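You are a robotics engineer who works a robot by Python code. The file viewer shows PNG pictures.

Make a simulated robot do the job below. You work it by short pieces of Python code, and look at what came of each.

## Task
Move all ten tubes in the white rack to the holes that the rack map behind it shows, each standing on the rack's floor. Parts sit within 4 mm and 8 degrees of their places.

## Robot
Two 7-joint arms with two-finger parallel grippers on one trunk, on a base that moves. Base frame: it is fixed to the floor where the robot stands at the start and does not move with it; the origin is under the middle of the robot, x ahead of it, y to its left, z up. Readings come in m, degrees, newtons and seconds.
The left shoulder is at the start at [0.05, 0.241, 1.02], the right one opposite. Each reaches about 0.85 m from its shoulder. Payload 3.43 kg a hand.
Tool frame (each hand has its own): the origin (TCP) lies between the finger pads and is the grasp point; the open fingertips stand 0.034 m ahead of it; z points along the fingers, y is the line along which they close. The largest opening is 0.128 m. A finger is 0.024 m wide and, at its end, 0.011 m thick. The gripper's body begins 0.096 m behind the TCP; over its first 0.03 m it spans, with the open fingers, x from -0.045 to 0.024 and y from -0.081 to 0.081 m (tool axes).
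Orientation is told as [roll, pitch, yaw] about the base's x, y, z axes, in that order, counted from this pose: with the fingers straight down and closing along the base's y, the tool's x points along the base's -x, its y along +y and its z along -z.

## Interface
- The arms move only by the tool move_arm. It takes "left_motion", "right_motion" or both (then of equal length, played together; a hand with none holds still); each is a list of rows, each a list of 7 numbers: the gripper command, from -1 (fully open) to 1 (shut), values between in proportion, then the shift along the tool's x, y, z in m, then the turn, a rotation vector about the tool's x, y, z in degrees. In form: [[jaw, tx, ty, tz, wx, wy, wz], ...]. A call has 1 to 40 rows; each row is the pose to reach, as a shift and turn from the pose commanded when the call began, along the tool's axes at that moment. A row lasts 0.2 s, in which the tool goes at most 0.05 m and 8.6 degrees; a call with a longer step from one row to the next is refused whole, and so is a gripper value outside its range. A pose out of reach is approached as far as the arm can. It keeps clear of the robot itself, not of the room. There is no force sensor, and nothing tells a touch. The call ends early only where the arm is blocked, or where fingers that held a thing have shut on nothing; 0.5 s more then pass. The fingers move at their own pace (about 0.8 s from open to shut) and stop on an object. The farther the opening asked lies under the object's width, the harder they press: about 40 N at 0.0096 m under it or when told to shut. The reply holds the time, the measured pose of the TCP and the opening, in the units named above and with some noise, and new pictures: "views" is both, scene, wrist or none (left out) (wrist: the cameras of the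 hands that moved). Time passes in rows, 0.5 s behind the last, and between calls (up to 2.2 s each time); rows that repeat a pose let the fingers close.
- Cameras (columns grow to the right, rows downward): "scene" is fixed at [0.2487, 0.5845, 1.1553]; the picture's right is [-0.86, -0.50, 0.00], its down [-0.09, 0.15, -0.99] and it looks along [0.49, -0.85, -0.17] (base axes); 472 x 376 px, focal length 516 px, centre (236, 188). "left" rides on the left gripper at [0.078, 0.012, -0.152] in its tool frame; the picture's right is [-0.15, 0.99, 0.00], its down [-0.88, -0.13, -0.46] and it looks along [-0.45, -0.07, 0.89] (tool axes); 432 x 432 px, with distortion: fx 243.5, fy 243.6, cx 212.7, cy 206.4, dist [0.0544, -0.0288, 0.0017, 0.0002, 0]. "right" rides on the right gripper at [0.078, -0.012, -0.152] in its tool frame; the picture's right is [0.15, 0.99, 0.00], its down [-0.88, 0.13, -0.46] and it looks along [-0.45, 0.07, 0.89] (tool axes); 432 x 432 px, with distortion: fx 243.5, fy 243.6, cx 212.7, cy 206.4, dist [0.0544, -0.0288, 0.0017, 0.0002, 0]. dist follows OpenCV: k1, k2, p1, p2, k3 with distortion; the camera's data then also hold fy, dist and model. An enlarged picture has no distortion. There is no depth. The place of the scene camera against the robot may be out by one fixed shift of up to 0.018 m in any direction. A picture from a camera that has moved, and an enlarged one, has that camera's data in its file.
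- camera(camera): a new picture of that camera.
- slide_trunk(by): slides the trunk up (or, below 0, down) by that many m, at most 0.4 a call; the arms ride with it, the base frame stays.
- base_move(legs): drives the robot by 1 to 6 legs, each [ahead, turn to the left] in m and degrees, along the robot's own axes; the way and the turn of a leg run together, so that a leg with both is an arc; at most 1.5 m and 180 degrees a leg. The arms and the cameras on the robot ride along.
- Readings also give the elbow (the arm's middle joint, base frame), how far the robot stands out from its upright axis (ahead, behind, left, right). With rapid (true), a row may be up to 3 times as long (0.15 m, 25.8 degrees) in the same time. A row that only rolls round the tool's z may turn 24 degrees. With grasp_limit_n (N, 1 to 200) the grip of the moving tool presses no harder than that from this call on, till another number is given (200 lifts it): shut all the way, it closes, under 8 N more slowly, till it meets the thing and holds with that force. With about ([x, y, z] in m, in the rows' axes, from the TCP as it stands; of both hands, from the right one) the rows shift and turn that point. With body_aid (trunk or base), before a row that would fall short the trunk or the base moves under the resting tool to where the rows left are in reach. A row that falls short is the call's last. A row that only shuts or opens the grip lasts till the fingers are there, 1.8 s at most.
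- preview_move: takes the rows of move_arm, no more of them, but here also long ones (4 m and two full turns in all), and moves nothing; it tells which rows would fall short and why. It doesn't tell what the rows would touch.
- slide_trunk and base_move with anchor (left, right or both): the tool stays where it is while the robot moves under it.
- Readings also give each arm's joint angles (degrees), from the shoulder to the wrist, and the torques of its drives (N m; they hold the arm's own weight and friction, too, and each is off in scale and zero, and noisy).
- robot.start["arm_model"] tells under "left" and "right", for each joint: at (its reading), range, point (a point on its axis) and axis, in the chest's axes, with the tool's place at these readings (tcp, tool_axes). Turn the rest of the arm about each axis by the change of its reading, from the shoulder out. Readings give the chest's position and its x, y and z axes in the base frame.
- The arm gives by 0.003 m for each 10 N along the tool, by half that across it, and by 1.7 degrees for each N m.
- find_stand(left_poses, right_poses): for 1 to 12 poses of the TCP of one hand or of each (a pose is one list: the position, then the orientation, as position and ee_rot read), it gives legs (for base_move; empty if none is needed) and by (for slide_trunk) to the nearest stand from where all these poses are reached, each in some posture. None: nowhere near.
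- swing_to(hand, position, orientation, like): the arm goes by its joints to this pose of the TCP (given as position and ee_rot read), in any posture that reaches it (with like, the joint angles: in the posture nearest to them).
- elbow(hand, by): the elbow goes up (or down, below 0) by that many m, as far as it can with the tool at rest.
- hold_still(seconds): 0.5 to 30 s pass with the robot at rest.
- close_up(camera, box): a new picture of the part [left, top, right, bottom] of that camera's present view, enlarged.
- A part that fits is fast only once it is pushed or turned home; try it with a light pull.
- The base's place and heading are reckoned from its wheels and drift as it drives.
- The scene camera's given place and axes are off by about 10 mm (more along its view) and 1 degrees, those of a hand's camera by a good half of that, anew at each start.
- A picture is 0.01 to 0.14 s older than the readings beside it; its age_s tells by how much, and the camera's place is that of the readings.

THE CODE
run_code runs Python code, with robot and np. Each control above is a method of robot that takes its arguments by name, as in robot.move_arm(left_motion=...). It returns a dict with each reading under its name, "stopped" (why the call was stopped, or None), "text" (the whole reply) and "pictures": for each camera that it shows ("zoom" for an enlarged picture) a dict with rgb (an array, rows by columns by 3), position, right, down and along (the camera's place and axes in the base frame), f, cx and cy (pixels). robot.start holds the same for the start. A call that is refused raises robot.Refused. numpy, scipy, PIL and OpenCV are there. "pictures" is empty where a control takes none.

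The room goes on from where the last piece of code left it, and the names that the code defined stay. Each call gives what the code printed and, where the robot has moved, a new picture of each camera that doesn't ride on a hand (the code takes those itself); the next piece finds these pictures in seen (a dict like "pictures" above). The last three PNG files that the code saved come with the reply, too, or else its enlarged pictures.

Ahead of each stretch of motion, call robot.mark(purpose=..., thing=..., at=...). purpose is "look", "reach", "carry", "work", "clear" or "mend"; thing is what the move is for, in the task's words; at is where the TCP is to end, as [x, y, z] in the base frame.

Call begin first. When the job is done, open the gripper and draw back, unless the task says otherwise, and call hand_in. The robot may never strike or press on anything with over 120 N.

Request:
begin()

```text
The code runs in /workdir/runs/start0.
time_s: 0.0
left_position: [0.4231, 0.1208, 1.1521]
left_ee_rot: [0.0, -0.1, 0.0]
left_gripper_width: 0.128
left_joint angles: [140.0, 18.1, -100.1, 64.2, -48.3, 115.2, -128.6]
left_joint torques: [16.4, 0.67, 3.36, -2.34, -0.14, 0.07, 0.0]
left_elbow: [0.2467, 0.3193, 1.2493]
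right_position: [0.309, -0.2066, 1.1317]
right_ee_rot: [0.0, 0.0, 0.0]
right_gripper_width: 0.1279
right_joint angles: [148.9, 42.6, -97.8, 96.9, -40.7, 115.2, -117.2]
right_joint torques: [7.87, -3.42, 3.12, -3.62, 0.02, -0.04, 0.06]
right_elbow: [0.1758, -0.4328, 1.2272]
trunk travel left (down, up): [-0.192, 0.209]
robot x, y, heading: [0.0028, -0.0022, 0.1]
stands out: [0.471, 0.28, 0.387, 0.502]
chest position: [0.0004, 0.0005, 1.021]
chest axes: [[1.0, 0.0, 0.0], [0.0, 1.0, 0.0], [0.0, 0.0, 1.0]]
at 0 s; pictures: scene
```

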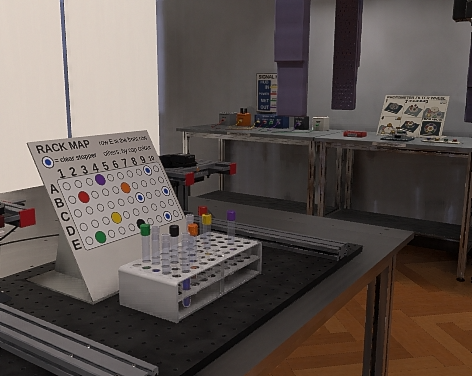

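```python
from PIL import Image
import cv2
def save(p,name,scale=1):
    im=Image.fromarray(np.array(p['rgb']).astype(np.uint8))
    if scale!=1: im=im.resize((int(im.width*scale),int(im.height*scale)),Image.LANCZOS)
    im.save(name)
print(robot.start.keys())
print(robot.start['arm_model'])
print({k:v for k,v in robot.start['pictures']['scene'].items() if k!='rgb'})
r=robot.close_up(camera='scene',box=[20,120,200,264]); print(r['text']); zmap=r['pictures']['zoom']; save(zmap,'a.png')
print({k:v for k,v in zmap.items() if k!='rgb'}, zmap['rgb'].shape)
r=robot.close_up(camera='scene',box=[105,190,280,330]); zrack=r['pictures']['zoom']; save(zrack,'b.png')
```

```text
dict_keys(['stopped', 'text', 'time_s', 'left_position', 'left_ee_rot', 'left_gripper_width', 'left_joint angles', 'left_joint torques', 'left_elbow', 'right_position', 'right_ee_rot', 'right_gripper_width', 'right_joint angles', 'right_joint torques', 'right_elbow', 'trunk travel left (down, up)', 'robot x, y, heading', 'stands out', 'chest position', 'chest axes', 'pictures', 'arm_model'])
{'left': {'at': [139.98, 18.12, -100.1, 64.22, -48.32, 115.16, -128.6], 'range': [[-66.0, 170.0], [-23.0, 147.0], [-147.0, 147.0], [2.0, 144.0], [-164.0, 164.0], [-115.0, 115.0], [-172.0, 172.0]], 'point': [[0.05, 0.1768, 0.0], [0.05, 0.2412, 0.0], [0.1068, 0.2701, 0.0677], [0.2461, 0.3189, 0.2281], [0.3083, 0.2647, 0.281], [0.4234, 0.1204, 0.368], [0.4235, 0.1204, 0.313]], 'axis': [[0.0, -1.0, 0.0], [-0.7659, 0.0, 0.643], [-0.6111, -0.3111, -0.7279], [0.7189, 0.1667, -0.6748], [-0.564, 0.7072, -0.4262], [0.7815, 0.624, 0.0012], [-0.0016, 0.0002, 1.0]], 'slides': [False, False, False, False, False, False, False], 'tcp': [0.4238, 0.1204, 0.132], 'tool_axes': [[-1.0, 0.0, -0.0016], [0.0, 1.0, -0.0002], [0.0016, -0.0002, -1.0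]]}, 'right': {'at': [148.89, 42.61, -97.79, 96.85, -40.73, 115.16, -117.22], 'range': [[-66.0, 170.0], [-23.0, 147.0], [-147.0, 147.0], [2.0, 144.0], [-164.0, 164.0], [-115.0, 115.0], [-172.0, 172.0]], 'point': [[0.05, -0.1767, 0.0], [0.05, -0.2411, 0.0], [0.0854, -0.3041, 0.0586], [0.1771, -0.4364, 0.2054], [0.2255, -0.3709, 0.26], [0.31, -0.2067, 0.3468], [0.31, -0.2067, 0.2918]], 'axis': [[0.0, -1.0, 0.0], [0.8562, 0.0, -0.5167], [0.3803, -0.677, 0.6301], [-0.8009, 0.0998, 0.5905], [0.414, 0.8048, 0.4255], [-0.8893, 0.4574, 0.0001], [0.0001, 0.0003, -1.0]], 'slides': [False, False, False, False, False, False, False], 'tcp': [0.31, -0.2066, 0.1108], 'tool_axes': [[-1.0, 0.0, -0.0001], [0.0, 1.0, 0.0003], [0.0001, 0.0003, -1.0]]}}
{'position': array([0.2487, 0.5845, 1.1553]), 'right': array([-0.8649, -0.5019,  0.    ]), 'down': array([-0.0858,  0.1478, -0.9853]), 'along': array([ 0.4946, -0.8522, -0.1709]), 'f': 516.5, 'cx': 236.0, 'cy': 188.0, 'age_s': 0.071}
2.61 times; it has an f, cx and cy of its own
{'position': array([0.2487, 0.5845, 1.1553]), 'right': array([-0.8649, -0.5019,  0.    ]), 'down': array([-0.0858,  0.1478, -0.9853]), 'along': array([ 0.4946, -0.8522, -0.1709]), 'f': 1348.7, 'cx': 565.0, 'cy': 177.6, 'age_s': 0.071} (376, 472, 3)
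at 0 s; pictures: a.png, b.png
```

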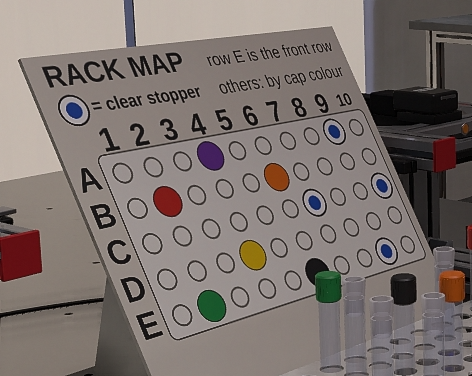

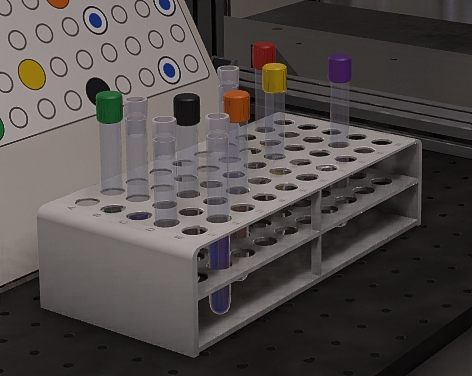

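```python
r=robot.camera(camera='left'); L0=r['pictures']['left']; save(L0,'l.png',2); print(r['text'])
print({k:v for k,v in L0.items() if k!='rgb'})
r=robot.camera(camera='right'); R0=r['pictures']['right']; save(R0,'r.png',2)
print({k:v for k,v in R0.items() if k!='rgb'})
```

```text
taken
{'position': array([0.3448, 0.1316, 1.3061]), 'right': array([1.471e-01, 9.891e-01, 1.000e-04]), 'down': array([ 0.8798, -0.1308,  0.457 ]), 'along': array([ 0.452 , -0.0672, -0.8895]), 'f': 243.5, 'cx': 212.7, 'cy': 206.4, 'fy': 243.6, 'dist': array([ 0.0544, -0.0288,  0.0017,  0.0002,  0.    ]), 'model': 'radial', 'age_s': 0.032}
{'position': array([ 0.2339, -0.219 ,  1.2834]), 'right': array([-1.459e-01,  9.893e-01,  9.000e-04]), 'down': array([0.8803, 0.1294, 0.4564]), 'along': array([ 0.4514,  0.0673, -0.8898]), 'f': 243.5, 'cx': 212.7, 'cy': 206.4, 'fy': 243.6, 'dist': array([ 0.0544, -0.0288,  0.0017,  0.0002,  0.    ]), 'model': 'radial', 'age_s': 0.025}
at 0 s; pictures: l.png, r.png
```

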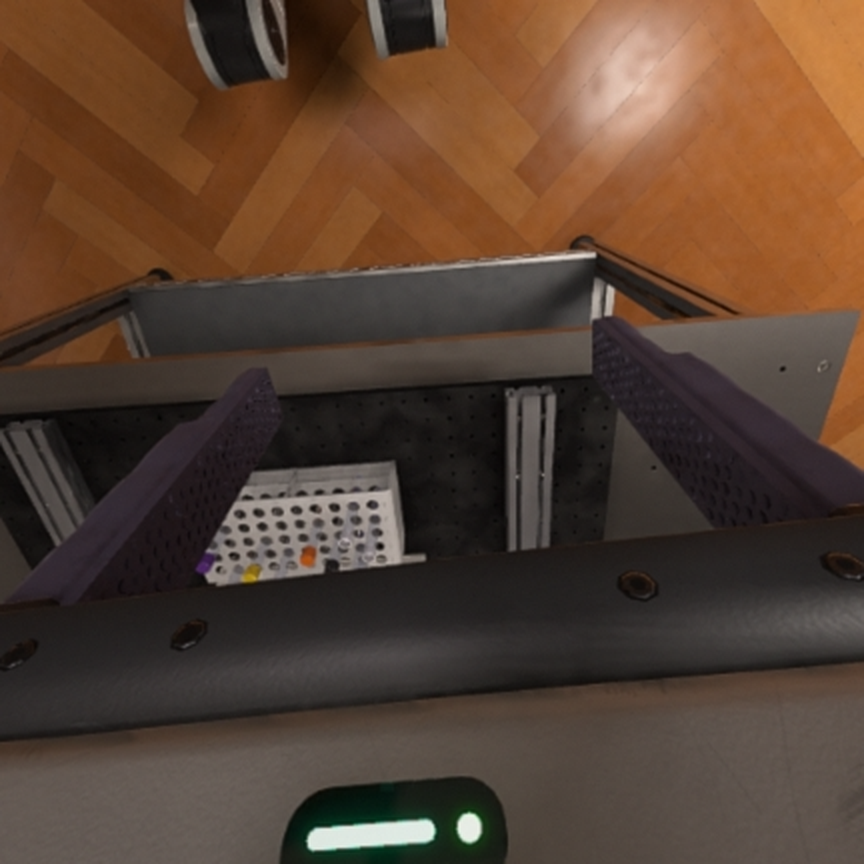

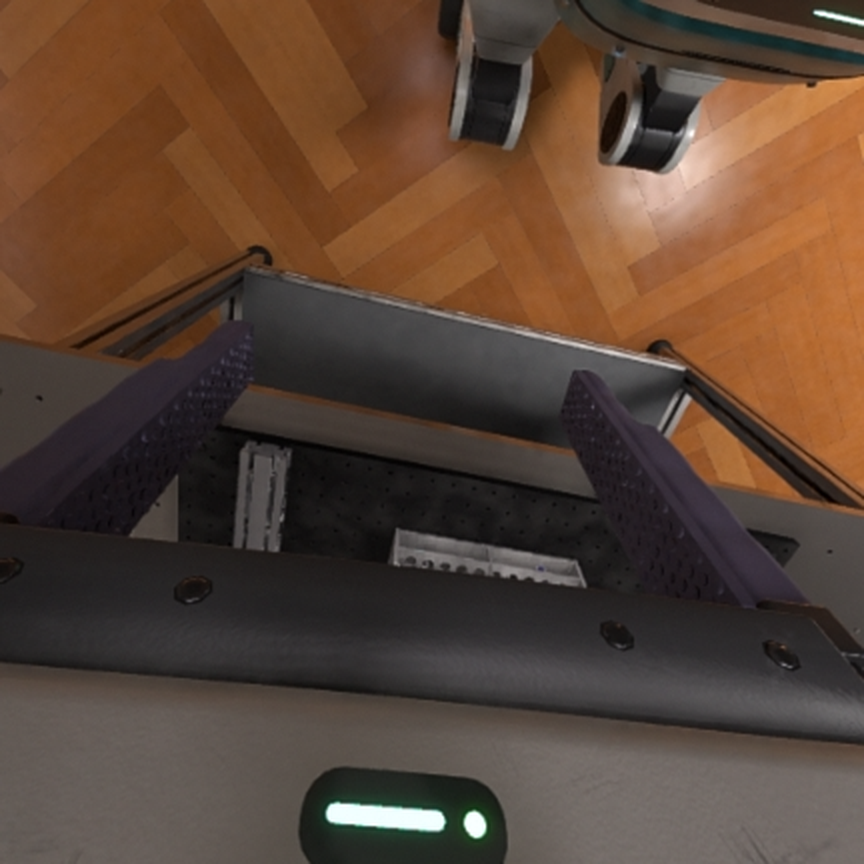

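```python
def zoom(cam,box,name=None,scale=2):
    r=robot.close_up(camera=cam,box=box); p=r['pictures']['zoom']
    if name: save(p,name,scale)
    return p
zA=zoom('scene',[112,215,192,279],'a.png')
zB=zoom('scene',[182,200,267,268],'b.png')
zL=zoom('left',[90,200,215,325],'c.png')
for z in (zA,zB,zL): print({k:v for k,v in z.items() if k!='rgb'}, z['rgb'].shape)
```

```text
{'position': array([0.2487, 0.5845, 1.1553]), 'right': array([-0.8649, -0.5019,  0.    ]), 'down': array([-0.0858,  0.1478, -0.9853]), 'along': array([ 0.4946, -0.8522, -0.1709]), 'f': 3034.6, 'cx': 729.5, 'cy': -158.6, 'age_s': 0.071} (376, 472, 3)
{'position': array([0.2487, 0.5845, 1.1553]), 'right': array([-0.8649, -0.5019,  0.    ]), 'down': array([-0.0858,  0.1478, -0.9853]), 'along': array([ 0.4946, -0.8522, -0.1709]), 'f': 2856.1, 'cx': 299.6, 'cy': -66.4, 'age_s': 0.071} (376, 472, 3)
{'position': array([0.3448, 0.1316, 1.3061]), 'right': array([1.471e-01, 9.891e-01, 1.000e-04]), 'down': array([ 0.8798, -0.1308,  0.457 ]), 'along': array([ 0.452 , -0.0672, -0.8895]), 'f': 851.1, 'cx': 423.9, 'cy': 22.7, 'age_s': 0.032} (432, 432, 3)
at 0 s; pictures: a.png, b.png, c.png
```

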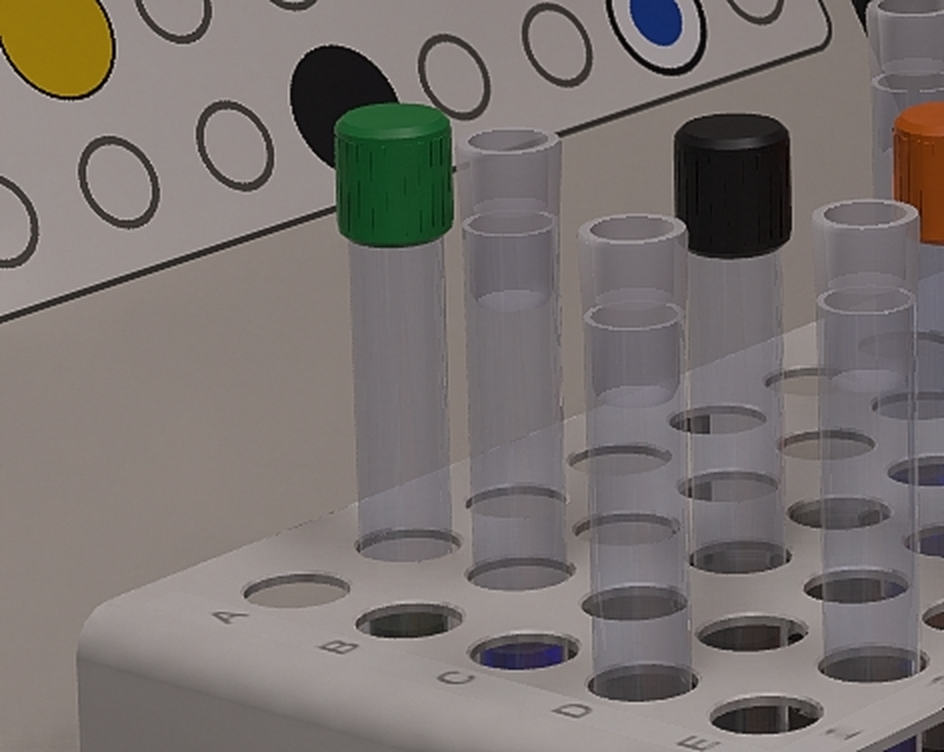

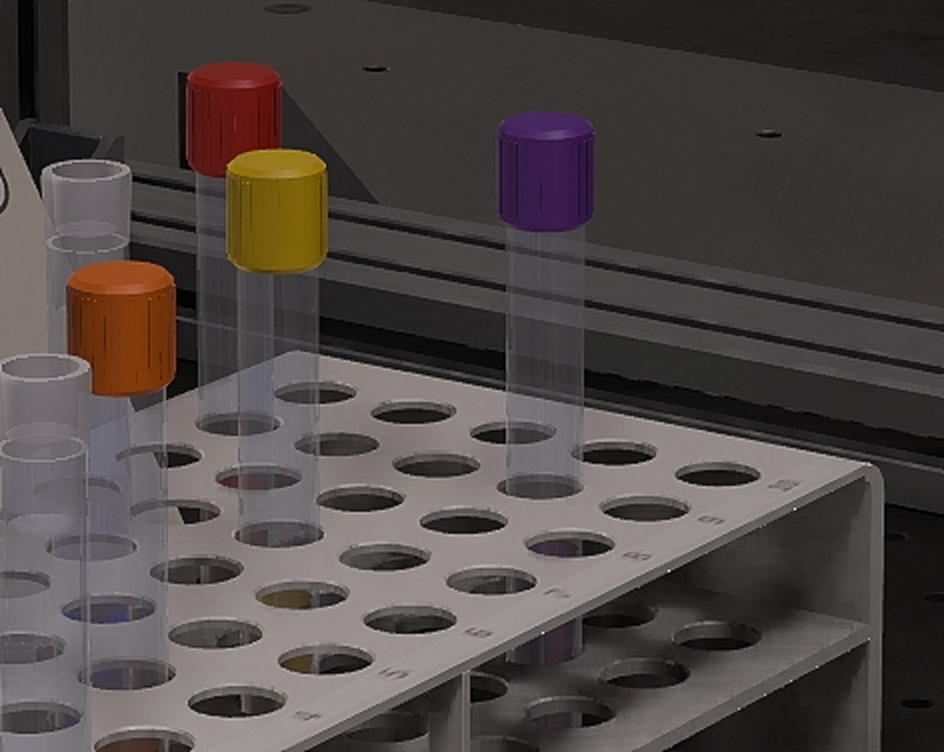

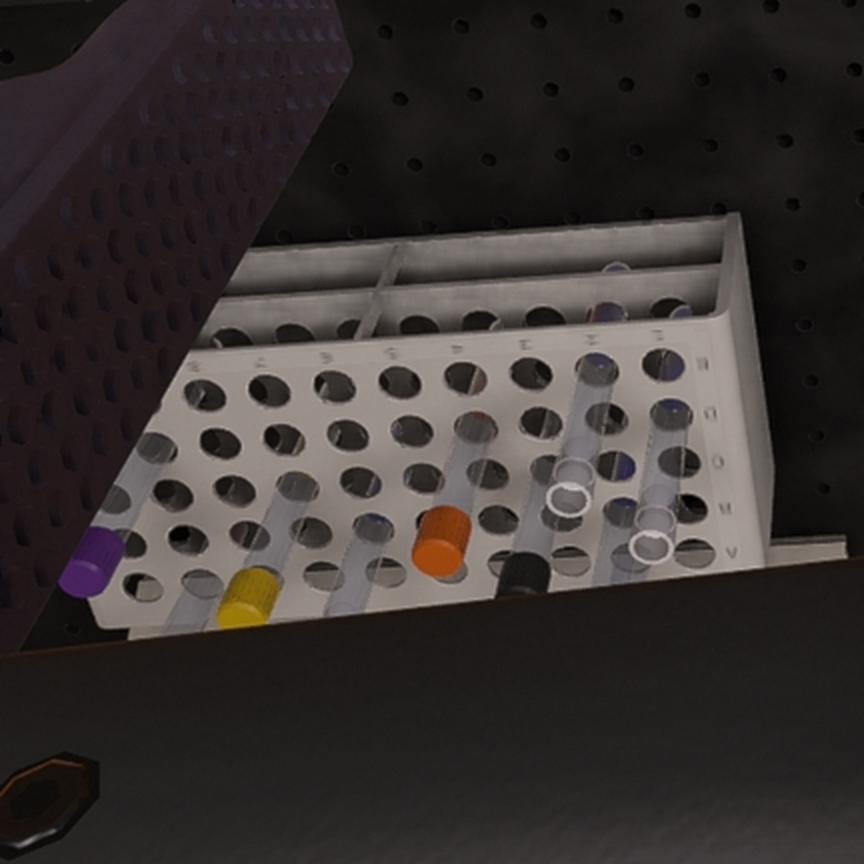

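```python
zM=zoom('scene',[50,150,190,262],'a.png')
zC=zoom('scene',[150,258,235,326],'b.png')
zD=zoom('right',[185,225,300,340],'c.png')
for z in (zM,zC,zD): print({k:v for k,v in z.items() if k!='rgb'}, z['rgb'].shape)
```

```text
{'position': array([0.2487, 0.5845, 1.1553]), 'right': array([-0.8649, -0.5019,  0.    ]), 'down': array([-0.0858,  0.1478, -0.9853]), 'along': array([ 0.4946, -0.8522, -0.1709]), 'f': 1734.1, 'cx': 625.4, 'cy': 127.6, 'age_s': 0.071} (376, 472, 3)
{'position': array([0.2487, 0.5845, 1.1553]), 'right': array([-0.8649, -0.5019,  0.    ]), 'down': array([-0.0858,  0.1478, -0.9853]), 'along': array([ 0.4946, -0.8522, -0.1709]), 'f': 2856.1, 'cx': 476.5, 'cy': -387.1, 'age_s': 0.071} (376, 472, 3)
{'position': array([ 0.2339, -0.219 ,  1.2834]), 'right': array([-1.459e-01,  9.893e-01,  9.000e-04]), 'down': array([0.8803, 0.1294, 0.4564]), 'along': array([ 0.4514,  0.0673, -0.8898]), 'f': 919.4, 'cx': 104.5, 'cy': -67.0, 'age_s': 0.025} (432, 432, 3)
at 0 s; pictures: a.png, b.png, c.png
```

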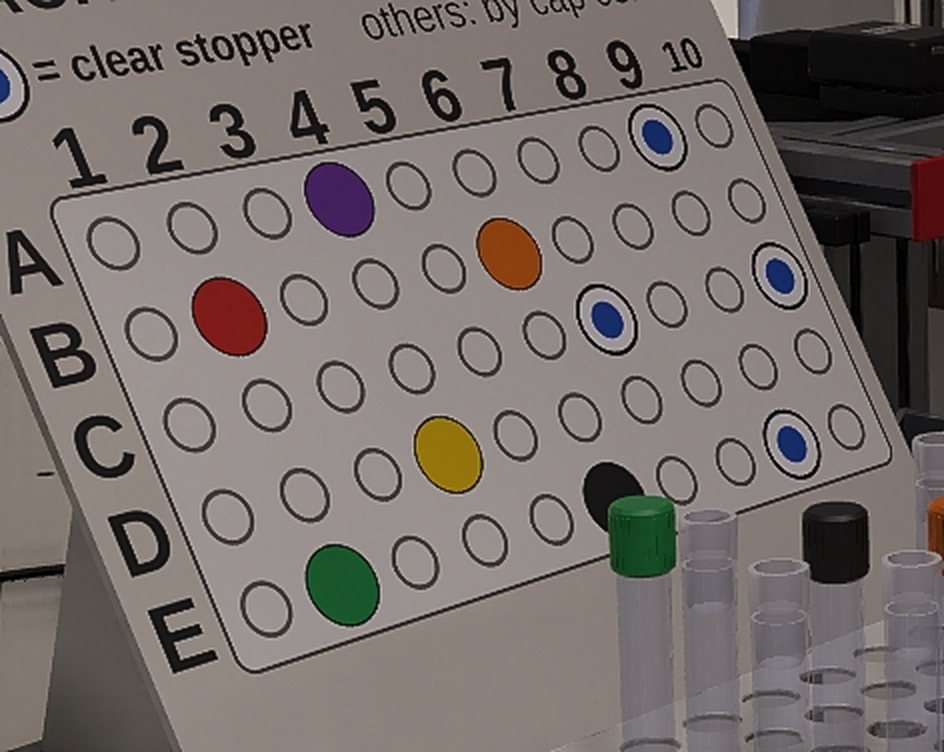

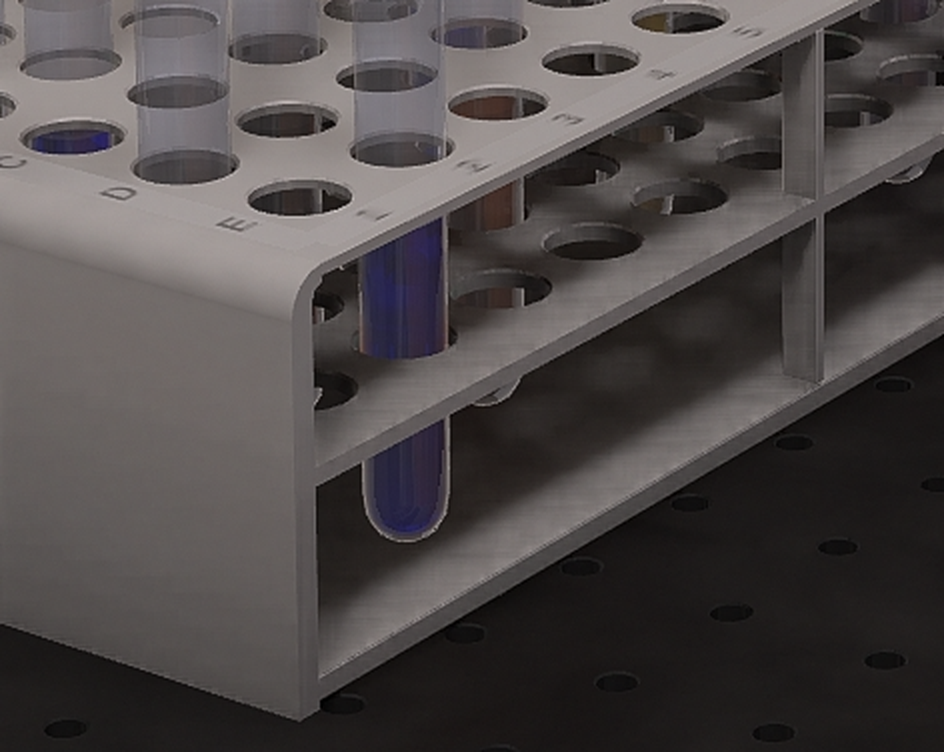

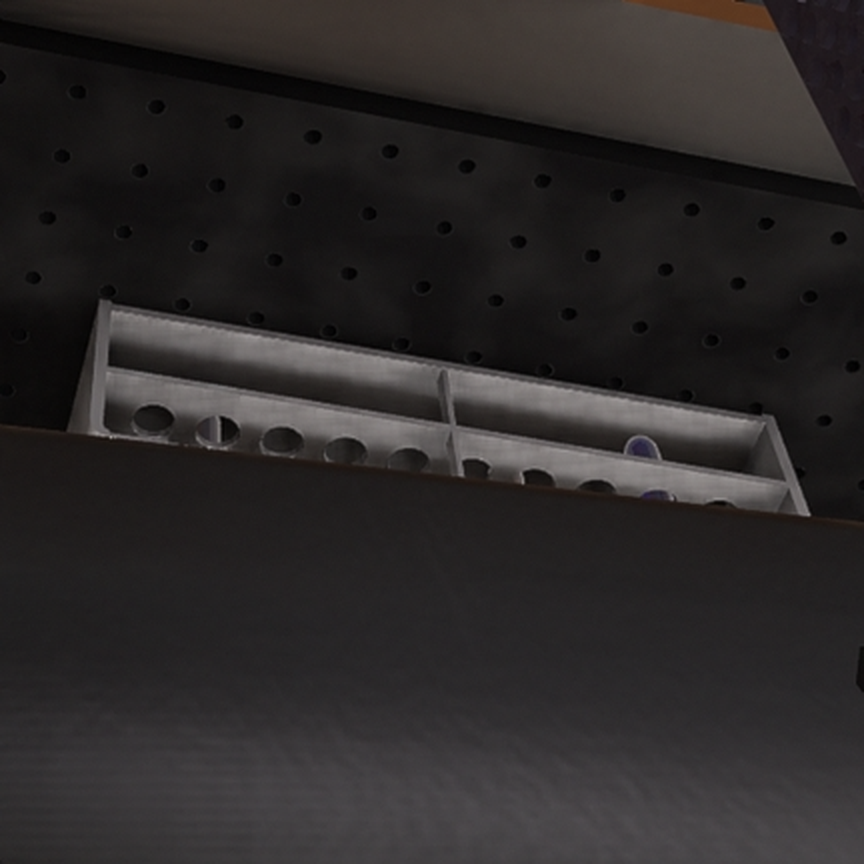

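```python
from scipy.optimize import least_squares
from scipy.spatial.transform import Rotation as Rot
def hij(n): return 'ABCDE'.index(n[0]), int(n[1:])-1
oA=dict(A1=(297,591),A2=(408,546),B1=(409,621),B2=(521,574),C1=(524,652),D1=(642,684),E1=(766,716),D2=(752,634),E2=(872,665),C2=(634,604),C3=(740,557),D3=(856,586),C4=(839,513),B3=(626,529),A3=(516,501),A4=(620,459),B4=(727,487))
oB=dict(E10=(717,475),E9=(645,509),E8=(569,545),E7=(491,581),E6=(410,620),E5=(325,661),E4=(237,703),D10=(614,454),D9=(541,487),D8=(463,521),D7=(385,557),D6=(302,596),D5=(215,635),D4=(127,675),C10=(513,433),C9=(436,465),C8=(360,499),C7=(279,534),C6=(196,571),B10=(413,412),B9=(336,444),B8=(258,477),A10=(315,393),A9=(238,424))
oL=dict(E1=(663,365),E2=(597,369),E3=(531,374),E4=(465,378),E5=(400,383),E6=(335,387),E7=(269,391),E8=(205,395),D1=(671,414),D3=(541,423),D5=(412,431),D6=(348,435),D7=(284,439),D8=(220,443),D9=(156,448),C8=(235,491),C9=(173,495),B9=(188,541),A10=(143,588),A1=(694,553),A3=(571,561),A7=(324,577))
def camR(p):
    R=np.stack([p['right'],p['down'],p['along']],1); u,_,vt=np.linalg.svd(R); return u@vt
def proj(p,X,d=np.zeros(6)):
    R=camR(p); C=np.array(p['position'])+R@d[:3]; R=R@Rot.from_rotvec(d[3:]).as_matrix()
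    q=(np.atleast_2d(X)-C)@R
    return np.stack([p['f']*q[:,0]/q[:,2]+p['cx'],p['f']*q[:,1]/q[:,2]+p['cy']],1)
def hole(n,g):
    i,j=hij(n); a=(2-i)*g[4]; b=(4.5-j)*g[5]; c,s=np.cos(g[3]),np.sin(g[3])
    return np.array([g[0]+c*a-s*b,g[1]+s*a+c*b,g[2]])
def res(v):
    g=v[:6]; r=[]
    for p,o,d in ((zA,oA,v[6:12]),(zB,oB,v[6:12]),(zL,oL,v[12:18])):
        X=np.array([hole(n,g) for n in o]); r+=list(((proj(p,X,d)-np.array(list(o.values()))/2)/0.4).ravel())
    r+=list(v[6:9]/0.012)+list(v[9:12]/0.012)+list(v[12:15]/0.004)+list(v[15:18]/0.007)
    return np.array(r)
s=least_squares(res,np.r_[0.65,0,0.95,0,0.022,0.022,np.zeros(12)],x_scale=0.01)
print(np.round(s.x,4),np.sqrt(np.mean(s.fun**2)),np.round(np.sqrt(np.diag(np.linalg.inv(s.jac.T@s.jac))),4))
g=s.x[:6].copy(); dS=s.x[6:12].copy(); dL=s.x[12:18].copy()
def ray(p,uv,d=np.zeros(6)):
    R=camR(p); C=np.array(p['position'])+R@d[:3]; R=R@Rot.from_rotvec(d[3:]).as_matrix()
    v=R@np.array([(uv[0]-p['cx'])/p['f'],(uv[1]-p['cy'])/p['f'],1]); return C,v/np.linalg.norm(v)
def onvert(p,uv,xy,d):
    C,v=ray(p,uv,d); t=(np.array(xy[:2])-C[:2])@v[:2]/(v[:2]@v[:2]); return C+t*v
for n,p,pts in [('A2',zA,[(394,118),(394,234),(336,180),(453,180),(353,400),(449,400),(356,546),(461,546)]),('D1',zA,[(632,230),(633,316),(579,232),(686,232),(584,318),(684,318),(587,684),(698,684)]),('E2',zC,[(406,541),(404,340),(402,151),(362,470),(450,470)]),('D9',zB,[(547,124),(546,221),(498,170),(595,170)])]:
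    h=hole(n,g); print(n,np.round(h,4))
    for uv in pts:
        X=onvert(p,np.array(uv)/2,h,dS); print('  ',uv,'lat',round((X-h)@p['right'],4),'z',round(X[2]-h[2],4))
```

```text
[ 6.891e-01 -6.720e-02  8.848e-01 -6.160e-02  1.920e-02  2.050e-02
  5.400e-03  2.300e-03 -5.000e-04 -3.110e-02  5.800e-03 -4.800e-03
  3.000e-04  6.000e-04  0.000e+00  6.300e-03 -2.600e-03 -2.300e-03] 0.7011781205936811 [0.0102 0.0078 0.0113 0.0062 0.0005 0.0005 0.0057 0.0068 0.0103 0.0007
 0.0059 0.0018 0.004  0.0038 0.0038 0.0042 0.0038 0.0054]
A2 [0.7317 0.0019 0.8848]
   (394, 118) lat -0.0002 z 0.0573
   (394, 234) lat -0.0007 z 0.0419
   (336, 180) lat -0.0076 z 0.0494
   (453, 180) lat 0.0069 z 0.0488
   (353, 400) lat -0.0064 z 0.02
   (449, 400) lat 0.0056 z 0.0194
   (356, 546) lat -0.0066 z 0.0003
   (461, 546) lat 0.0066 z -0.0005
D1 [0.6756 0.0259 0.8848]
   (632, 230) lat -0.0001 z 0.0573
   (633, 316) lat -0.0002 z 0.0466
   (579, 232) lat -0.0063 z 0.0573
   (686, 232) lat 0.0063 z 0.0569
   (584, 318) lat -0.006 z 0.0466
   (684, 318) lat 0.0058 z 0.0461
   (587, 684) lat -0.0067 z 0.0003
   (698, 684) lat 0.0066 z -0.0004
E2 [0.6552 0.0066 0.8848]
   (406, 541) lat -0.0001 z -0.0545
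   (404, 340) lat 0.0 z -0.0263
   (402, 151) lat 0.0001 z -0.0001
   (362, 470) lat -0.0057 z -0.0442
   (450, 470) lat 0.0058 z -0.0447
D9 [ 0.6655 -0.1376  0.8848]
   (547, 124) lat 0.0008 z 0.0571
   (546, 221) lat 0.0007 z 0.042
   (498, 170) lat -0.0065 z 0.0499
   (595, 170) lat 0.0081 z 0.05
at 0 s; pictures: none, as the robot has not moved
```

```python
def undist(p,uv):
    if 'dist' not in p: return np.array(uv,float)
    K=np.array([[p['f'],0,p['cx']],[0,p['fy'],p['cy']],[0,0,1]])
    q=cv2.undistortPoints(np.array([[uv]],float),K,np.array(p['dist']))[0,0]
    return np.array([q[0]*p['f']+p['cx'],q[1]*p['f']+p['cy']])
def onz(p,uv,z,d=np.zeros(6)):
    C,v=ray(p,undist(p,uv),d); return C+v*(z-C[2])/v[2]
def tri(*rays):
    A=np.zeros((3,3)); b=np.zeros(3)
    for C,v in rays:
        M=np.eye(3)-np.outer(v,v); A+=M; b+=M@C
    X=np.linalg.solve(A,b); return X,[np.linalg.norm(np.cross(X-C,v)) for C,v in rays]
for uv in [(20,366),(400,342),(856,312)]: print('table edge',onz(L0,np.array(uv)/2,0.812,dL).round(3))
for uv in [(160,275),(582,243)]: print('leg foot',onz(L0,np.array(uv)/2,0.0,dL).round(3))
for a,b,n in [((132,290),(245,268),'shelf corner R'),((596,254),(686,368),'shelf corner L'),((240,86),(485,146),'wheel'),((410,54),(640,168),'wheel')]:
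    print(n,tri(ray(L0,undist(L0,np.array(a)/2),dL),ray(R0,undist(R0,np.array(b)/2))))
S0=robot.start['pictures']['scene']
print('board foot L',onz(S0,(94,303),0.825,dS).round(3), onz(zL,(846/2,540/2),0.825,dL).round(3))
print('rack corner',onz(zC,(302/2,720/2),0.825,dS).round(3))
P=[]
for n in ['A2','A4','A9','C10','E9','D1','E2']:
    h=hole(n,g)
    P.append([h[0],h[1],1.085,0,0,35 if n!='A2' else -4])
for n in ['A2','A9','E9','D1']:
    h=hole(n,g); P.append([h[0],h[1],0.95,0,0,35 if n!='A2' else -4])
print(robot.find_stand(right_poses=P)['text'])
print(robot.find_stand(left_poses=P)['text'])
zF=zoom('scene',[255,0,405,120],'a.png')
zG=zoom('right',[60,140,200,280],'b.png')
zH=zoom('right',[250,160,390,300],'c.png')
```

```text
table edge [ 0.474 -0.325  0.812]
table edge [0.506 0.079 0.812]
table edge [0.542 0.538 0.812]
leg foot [ 0.501 -0.593  0.   ]
leg foot [0.579 0.494 0.   ]
shelf corner R (array([ 0.50709831, -0.59029205,  0.14441895]), [np.float64(0.0003909053409237674), np.float64(0.00039090534092379775)])
shelf corner L (array([0.58271205, 0.47757721, 0.16367223]), [np.float64(0.0050095615280083645), np.float64(0.005009561528008239)])
wheel (array([ 0.20253494, -0.13085444,  0.42201411]), [np.float64(0.0012251660317313055), np.float64(0.001225166031731335)])
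wheel (array([0.19616103, 0.12716925, 0.38936528]), [np.float64(0.0003906872521366099), np.float64(0.00039068725213665576)])
board foot L [0.79  0.057 0.825] [0.79  0.064 0.825]
rack corner [0.643 0.047 0.825]
legs: [[0.0, 18.4], [0.2372, 0.0], [0.0, -18.4]]
by: 0.2
legs: [[0.0, -33.7], [0.2704, 0.0], [0.0, 18.7]]
by: 0.1
at 0 s; pictures: scene, a.png, b.png, c.png
```

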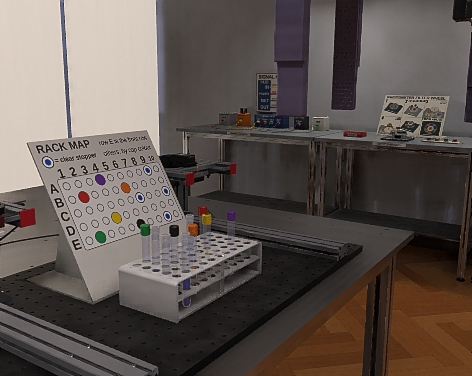

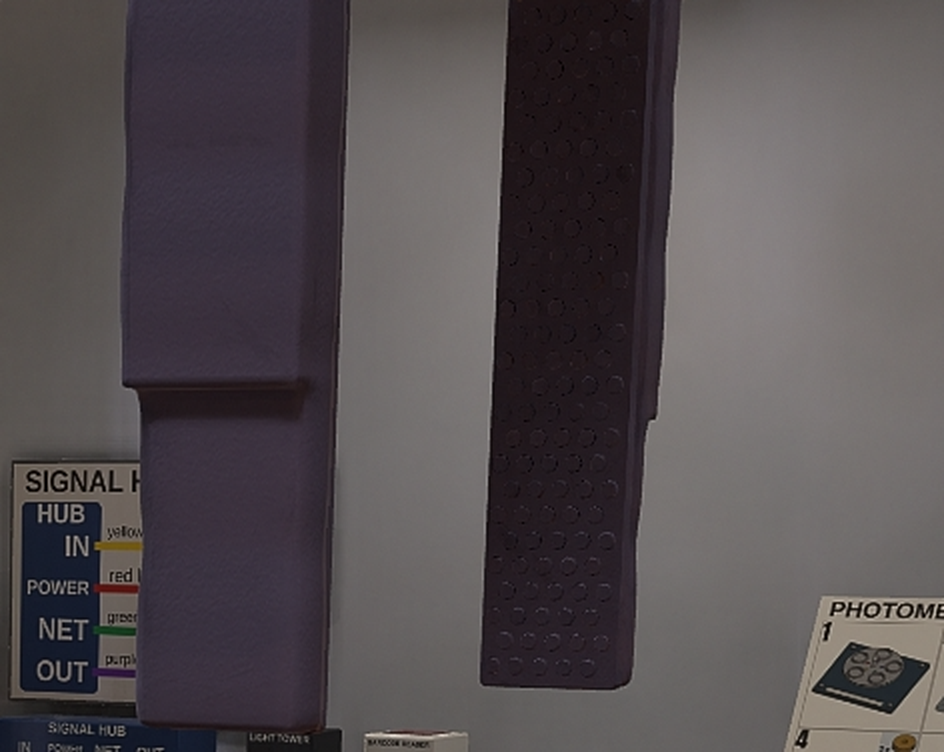

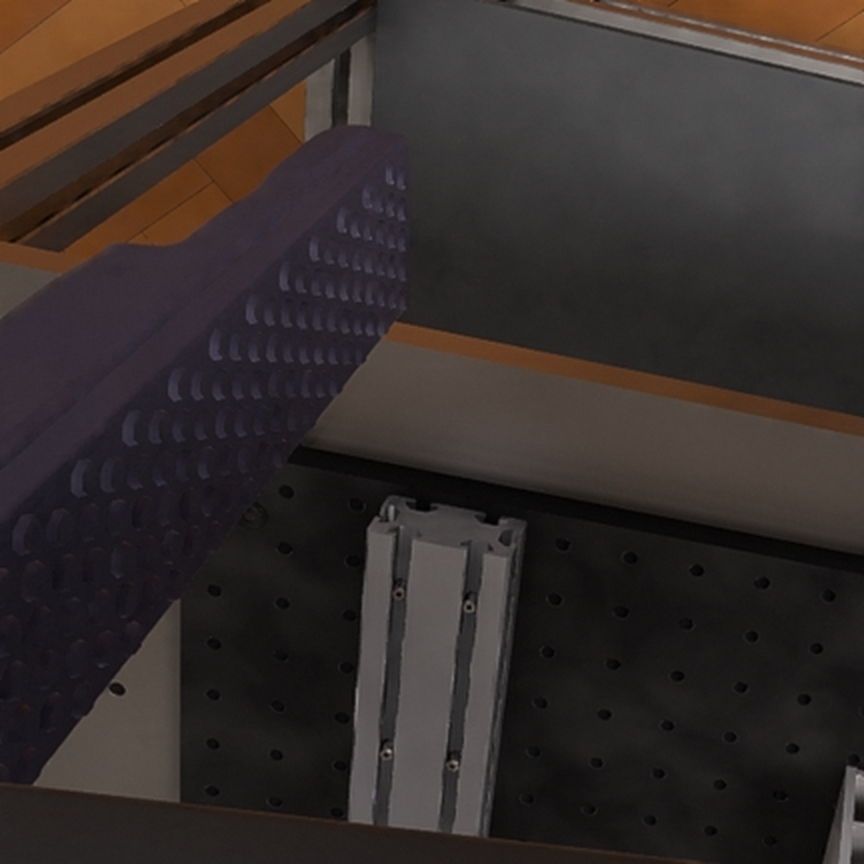

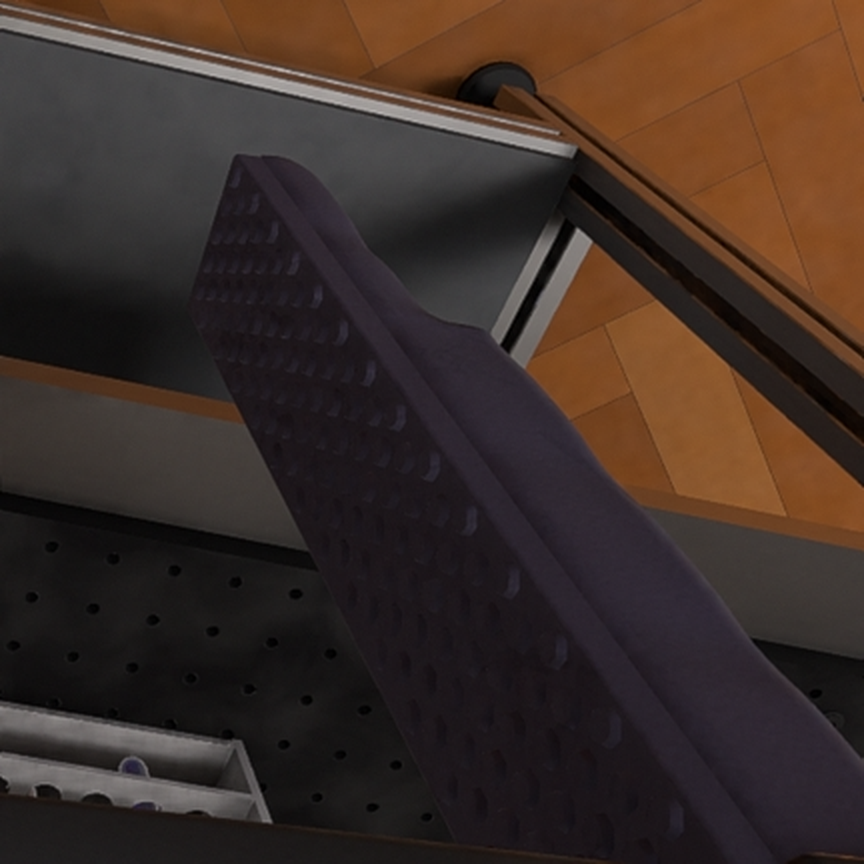

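```python
AM=robot.start['arm_model']['right']
def fk(q,am=AM):
    R=np.eye(3); t=np.zeros(3); el=None
    for k in range(7):
        a=np.array(am['axis'][k],float); a/=np.linalg.norm(a); p=np.array(am['point'][k])
        if k==3: el=R@p+t
        Rk=Rot.from_rotvec(a*np.radians(q[k]-am['at'][k])).as_matrix()
        t=R@(p-Rk@p)+t; R=R@Rk
    return R@np.array(am['tcp'])+t, R@np.array(am['tool_axes']).T, el
RD=np.diag([-1.,1,-1])
def Rtool(rpy): return Rot.from_euler('xyz',rpy,degrees=True).as_matrix()@RD
def ik(P,R,q0):
    lo,hi=np.array(AM['range']).T; mid=(lo+hi)/2
    def f(q):
        p,r,_=fk(q); return np.r_[(p-P)*1000,Rot.from_matrix(r.T@R).as_rotvec()*300,((q-mid)/(hi-lo)*2)**3*0.5]
    s=least_squares(f,np.clip(q0,lo+1,hi-1),bounds=(lo,hi)); return s.x,np.linalg.norm(s.fun[:6])
for ah,tn,up in [(0.19,0,0.18),(0.18,10,0.18),(0.17,15,0.18)]:
    th=np.radians(tn); c=np.array([ah*np.cos(th/2),ah*np.sin(th/2),1.021+up]); Rc=Rot.from_euler('z',th).as_matrix()
    print(ah,tn,up,'left tcp',(c+Rc@[0.423,0.12,0.13]).round(3))
    for n,z,yw in [('A2',1.085,-4),('A2',0.95,-4),('A9',1.085,40),('E9',1.085,40),('E9',0.95,40),('D1',1.085,40)]:
        h=hole(n,g); h[2]=z
        q,e=ik(Rc.T@(h-c),Rc.T@Rtool([0,0,yw]),np.array([110,30,-90,60,-60,100,-110.]))
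        print('  ',n,z,q.round(0),round(e,2))
# finger clearance
def clear(n,others,yaw,w=0.023,off=0):
    h=hole(n,g)[:2]; c,s=np.cos(np.radians(yaw)),np.sin(np.radians(yaw)); m=1
    for o in others:
        d=hole(o,g)[:2]-h; a=c*d[0]+s*d[1]-off; b=abs(-s*d[0]+c*d[1])
        dx=max(abs(a)-0.012,0); dy=max(0.005-b,b-(w/2+0.0115),0)
        m=min(m,np.hypot(dx,dy)-0.0073)
    return m
start=dict(green='A2',red='A9',purple='D9',orange='D4',yellow='C7',black='C3',c1='B2',c2='D1',c3='E2',c4='B6')
goal=dict(green=['E2'],red=['B2'],purple=['A4'],orange=['B6'],yellow=['D4'],black=['E6'])
for k in ('c1','c2','c3','c4'): goal[k]=['A9','C7','C10','E9']
for k,n in start.items():
    print(k,n,[(y,round(clear(n,[o for o in start.values() if o!=n],y)*1000,1)) for y in (-20,-4,5,12,20,30,41,55)])
```

```text
0.19 0 0.18 left tcp [0.613 0.12  1.331]
   A2 1.085 [ 109.    0. -100.   54.  -69.   93. -124.] 0.0
   A2 0.95 [  93.    3.  -99.   60.  -83.   84. -120.] 0.0
   A9 1.085 [ 109.   25.  -98.   75.  -74.   95. -170.] 0.0
   E9 1.085 [ 112.   33.  -97.   96.  -71.   93. -157.] 0.0
   E9 0.95 [  96.   34. -101.  101.  -86.   82. -154.] 0.0
   D1 1.085 [ 110.    3.  -96.   69.  -70.   92. -155.] 0.0
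0.18 10 0.18 left tcp [0.575 0.207 1.331]
   A2 1.085 [ 111.   19. -103.   70.  -69.   91. -117.] 0.0
   A2 0.95 [  95.   21. -101.   75.  -83.   83. -113.] 0.0
   A9 1.085 [ 111.   43.  -99.   86.  -75.   96. -167.] 0.0
   E9 1.085 [ 114.   50.  -99.  105.  -72.   95. -155.] 0.0
   E9 0.95 [  95.   52.  -99.  110.  -89.   84. -152.] 0.0
   D1 1.085 [ 111.   20.  -99.   82.  -70.   91. -149.] 0.0
0.17 15 0.18 left tcp [0.546 0.248 1.331]
   A2 1.085 [ 112.   27. -104.   75.  -70.   92. -116.] 0.0
   A2 0.95 [  95.   30. -101.   79.  -84.   83. -112.] 0.0
   A9 1.085 [ 112.   51. -100.   89.  -76.   97. -167.] 0.0
   E9 1.085 [ 115.   58.  -99.  108.  -74.   98. -155.] 0.0
   E9 0.95 [  94.   60.  -97.  112.  -90.   85. -153.] 0.0
   D1 1.085 [ 112.   28. -100.   87.  -71.   92. -148.] 0.0
green A2 [(-20, np.float64(-0.9)), (-4, np.float64(1.3)), (5, np.float64(-0.0)), (12, np.float64(-0.8)), (20, np.float64(-1.7)), (30, np.float64(-3.3)), (41, np.float64(-5.6)), (55, np.float64(-7.3))]
red A9 [(-20, np.float64(29.4)), (-4, np.float64(24.6)), (5, np.float64(23.2)), (12, np.float64(22.8)), (20, np.float64(23.3)), (30, np.float64(25.0)), (41, np.float64(25.8)), (55, np.float64(23.9))]
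purple D9 [(-20, np.float64(14.4)), (-4, np.float64(12.0)), (5, np.float64(12.3)), (12, np.float64(13.5)), (20, np.float64(15.7)), (30, np.float64(19.3)), (41, np.float64(23.1)), (55, np.float64(24.3))]
orange D4 [(-20, np.float64(-5.2)), (-4, np.float64(-0.3)), (5, np.float64(2.7)), (12, np.float64(4.6)), (20, np.float64(6.4)), (30, np.float64(8.0)), (41, np.float64(9.2)), (55, np.float64(8.2))]
yellow C7 [(-20, np.float64(-5.2)), (-4, np.float64(-0.3)), (5, np.float64(2.7)), (12, np.float64(4.6)), (20, np.float64(6.4)), (30, np.float64(8.0)), (41, np.float64(9.2)), (55, np.float64(8.2))]
black C3 [(-20, np.float64(-5.2)), (-4, np.float64(-0.3)), (5, np.float64(2.7)), (12, np.float64(4.6)), (20, np.float64(6.4)), (30, np.float64(8.0)), (41, np.float64(9.2)), (55, np.float64(8.2))]
c1 B2 [(-20, np.float64(-5.2)), (-4, np.float64(-0.3)), (5, np.float64(-0.0)), (12, np.float64(-0.8)), (20, np.float64(-1.7)), (30, np.float64(-3.3)), (41, np.float64(-5.6)), (55, np.float64(-7.3))]
c2 D1 [(-20, np.float64(-5.2)), (-4, np.float64(-0.3)), (5, np.float64(2.7)), (12, np.float64(4.6)), (20, np.float64(6.4)), (30, np.float64(8.0)), (41, np.float64(9.2)), (55, np.float64(8.2))]
c3 E2 [(-20, np.float64(-5.2)), (-4, np.float64(-0.3)), (5, np.float64(2.7)), (12, np.float64(4.6)), (20, np.float64(6.4)), (30, np.float64(8.0)), (41, np.float64(9.2)), (55, np.float64(8.2))]
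c4 B6 [(-20, np.float64(-5.2)), (-4, np.float64(-0.3)), (5, np.float64(2.7)), (12, np.float64(4.6)), (20, np.float64(6.4)), (30, np.float64(8.0)), (41, np.float64(9.2)), (55, np.float64(8.2))]
at 0 s; pictures: none, as the robot has not moved
```

```python
VIEWS=[]
def state(r): return np.array(r['right_position']),np.array(r['right_ee_rot'])
h=hole('D9',g)
robot.mark(purpose='reach',thing='purple-capped tube in hole D9',at=[float(h[0]),float(h[1]),0.955])
r=robot.base_move(legs=[[0.17,15]]); print(r['text'])
r1=r
c=robot.camera(camera='right'); print(c.keys()); p=c['pictures']['right']; save(p,'a.png',2)
print({k:v for k,v in p.items() if k!='rgb'})
```

```text
time_s: 1.7
left_position: [0.545, 0.2486, 1.153]
left_ee_rot: [0.0, -0.1, 15.2]
left_gripper_width: 0.128
left_joint angles: [139.9, 18.1, -100.1, 64.1, -48.4, 115.2, -128.7]
left_joint torques: [16.59, 1.01, 3.37, -2.2, -0.16, 0.08, -0.03]
left_elbow: [0.3205, 0.393, 1.2475]
right_position: [0.5201, -0.0961, 1.131]
right_ee_rot: [0.0, 0.0, 15.3]
right_gripper_width: 0.1279
right_joint angles: [148.8, 42.5, -97.8, 96.8, -40.8, 115.2, -117.2]
right_joint torques: [8.09, -3.16, 3.21, -3.6, -0.02, -0.04, 0.07]
right_elbow: [0.4537, -0.3538, 1.2261]
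trunk travel left (down, up): [-0.192, 0.209]
robot x, y, heading: [0.1697, 0.0231, 15.3]
stands out: [0.472, 0.28, 0.387, 0.501]
chest position: [0.1669, 0.0209, 1.0213]
chest axes: [[0.9652, 0.2617, -0.0003], [-0.2617, 0.9652, -0.0001], [0.0003, 0.0002, 1.0]]
dict_keys(['stopped', 'text', 'taken', 'pictures'])
{'position': array([ 0.4504, -0.1261,  1.2839]), 'right': array([-3.999e-01,  9.166e-01, -1.000e-04]), 'down': array([0.8156, 0.3559, 0.4561]), 'along': array([ 0.4181,  0.1823, -0.8899]), 'f': 243.5, 'cx': 212.7, 'cy': 206.4, 'fy': 243.6, 'dist': array([ 0.0544, -0.0288,  0.0017,  0.0002,  0.    ]), 'model': 'radial', 'age_s': 0.018}
at 2 s; pictures: scene, a.png
```

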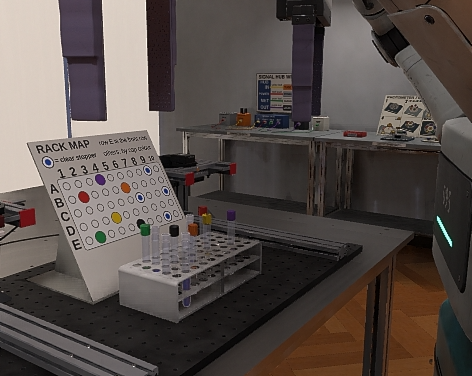

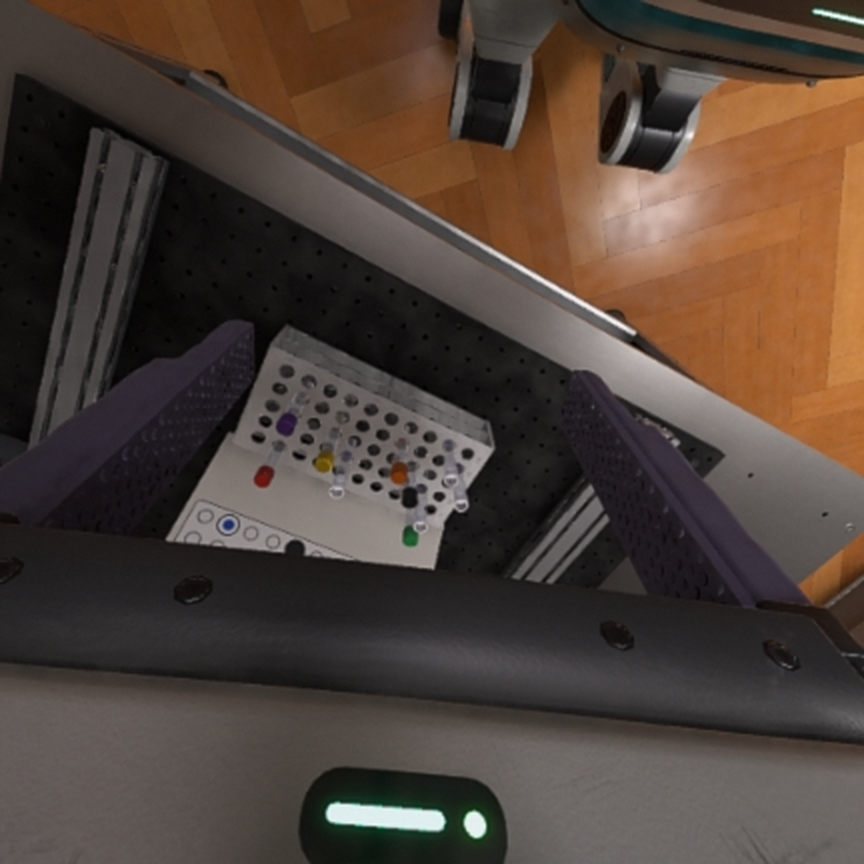

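```python
v1=zoom('right',[112,152,252,292],'a.png')
v1a=zoom('right',[115,168,195,248]); v1b=zoom('right',[172,196,252,276])
s1=zoom('scene',[265,70,345,134],'b.png')
robot.mark(purpose='reach',thing='purple-capped tube in hole D9',at=[float(h[0]),float(h[1]),0.955])
r=robot.slide_trunk(by=0.17); print(r['text']); r2=r
c=robot.camera(camera='right'); p=c['pictures']['right']
uv=proj(p,np.array([hole(n,g) for n in ('A1','A10','E1','E10')])); print(uv)
m=uv.mean(0)
v2=zoom('right',[int(m[0]-55),int(m[1]-55),int(m[0]+55),int(m[1]+55)],'c.png')
for z in (v1,v1a,v1b,v2): print({k:v for k,v in z.items() if k!='rgb'})
```

```text
time_s: 4.3
left_position: [0.5459, 0.249, 1.3214]
left_ee_rot: [0.0, -0.1, 15.2]
left_gripper_width: 0.128
left_joint angles: [139.8, 18.2, -99.9, 64.4, -48.5, 115.1, -128.5]
left_joint torques: [17.17, 0.36, 3.49, -2.54, -0.07, 0.14, -0.06]
left_elbow: [0.3231, 0.3935, 1.4161]
right_position: [0.5214, -0.0969, 1.3009]
right_ee_rot: [0.0, 0.0, 15.3]
right_gripper_width: 0.1279
right_joint angles: [148.9, 42.6, -97.9, 96.9, -40.8, 115.0, -117.2]
right_joint torques: [8.5, -3.89, 3.37, -3.81, 0.12, 0.04, -0.02]
right_elbow: [0.4523, -0.3523, 1.3987]
trunk travel left (down, up): [-0.362, 0.039]
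robot x, y, heading: [0.1656, 0.0193, 15.4]
stands out: [0.472, 0.28, 0.388, 0.502]
chest position: [0.1675, 0.0213, 1.1897]
chest axes: [[0.9651, 0.262, -0.0001], [-0.262, 0.9651, 0.0001], [0.0001, 0.0, 1.0]]
[[220.97101935 215.94927352]
 [156.43918594 186.88891987]
 [235.09200663 192.62480989]
 [168.07423182 160.47480212]]
{'position': array([ 0.4504, -0.1261,  1.2839]), 'right': array([-3.999e-01,  9.166e-01, -1.000e-04]), 'down': array([0.8156, 0.3559, 0.4561]), 'along': array([ 0.4181,  0.1823, -0.8899]), 'f': 756.3, 'cx': 309.9, 'cy': 168.4, 'age_s': 0.018}
{'position': array([ 0.4504, -0.1261,  1.2839]), 'right': array([-3.999e-01,  9.166e-01, -1.000e-04]), 'down': array([0.8156, 0.3559, 0.4561]), 'along': array([ 0.4181,  0.1823, -0.8899]), 'f': 1317.8, 'cx': 525.9, 'cy': 207.5, 'age_s': 0.018}
{'position': array([ 0.4504, -0.1261,  1.2839]), 'right': array([-3.999e-01,  9.166e-01, -1.000e-04]), 'down': array([0.8156, 0.3559, 0.4561]), 'along': array([ 0.4181,  0.1823, -0.8899]), 'f': 1316.4, 'cx': 219.6, 'cy': 57.1, 'age_s': 0.018}
{'position': array([ 0.4498, -0.1275,  1.4541]), 'right': array([-0.4011,  0.9161,  0.0027]), 'down': array([0.8163, 0.3561, 0.4548]), 'along': array([ 0.4157,  0.1847, -0.8906]), 'f': 960.0, 'cx': 285.2, 'cy': 288.1, 'age_s': 0.017}
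at 4 s; pictures: scene, a.png, b.png, c.png
```

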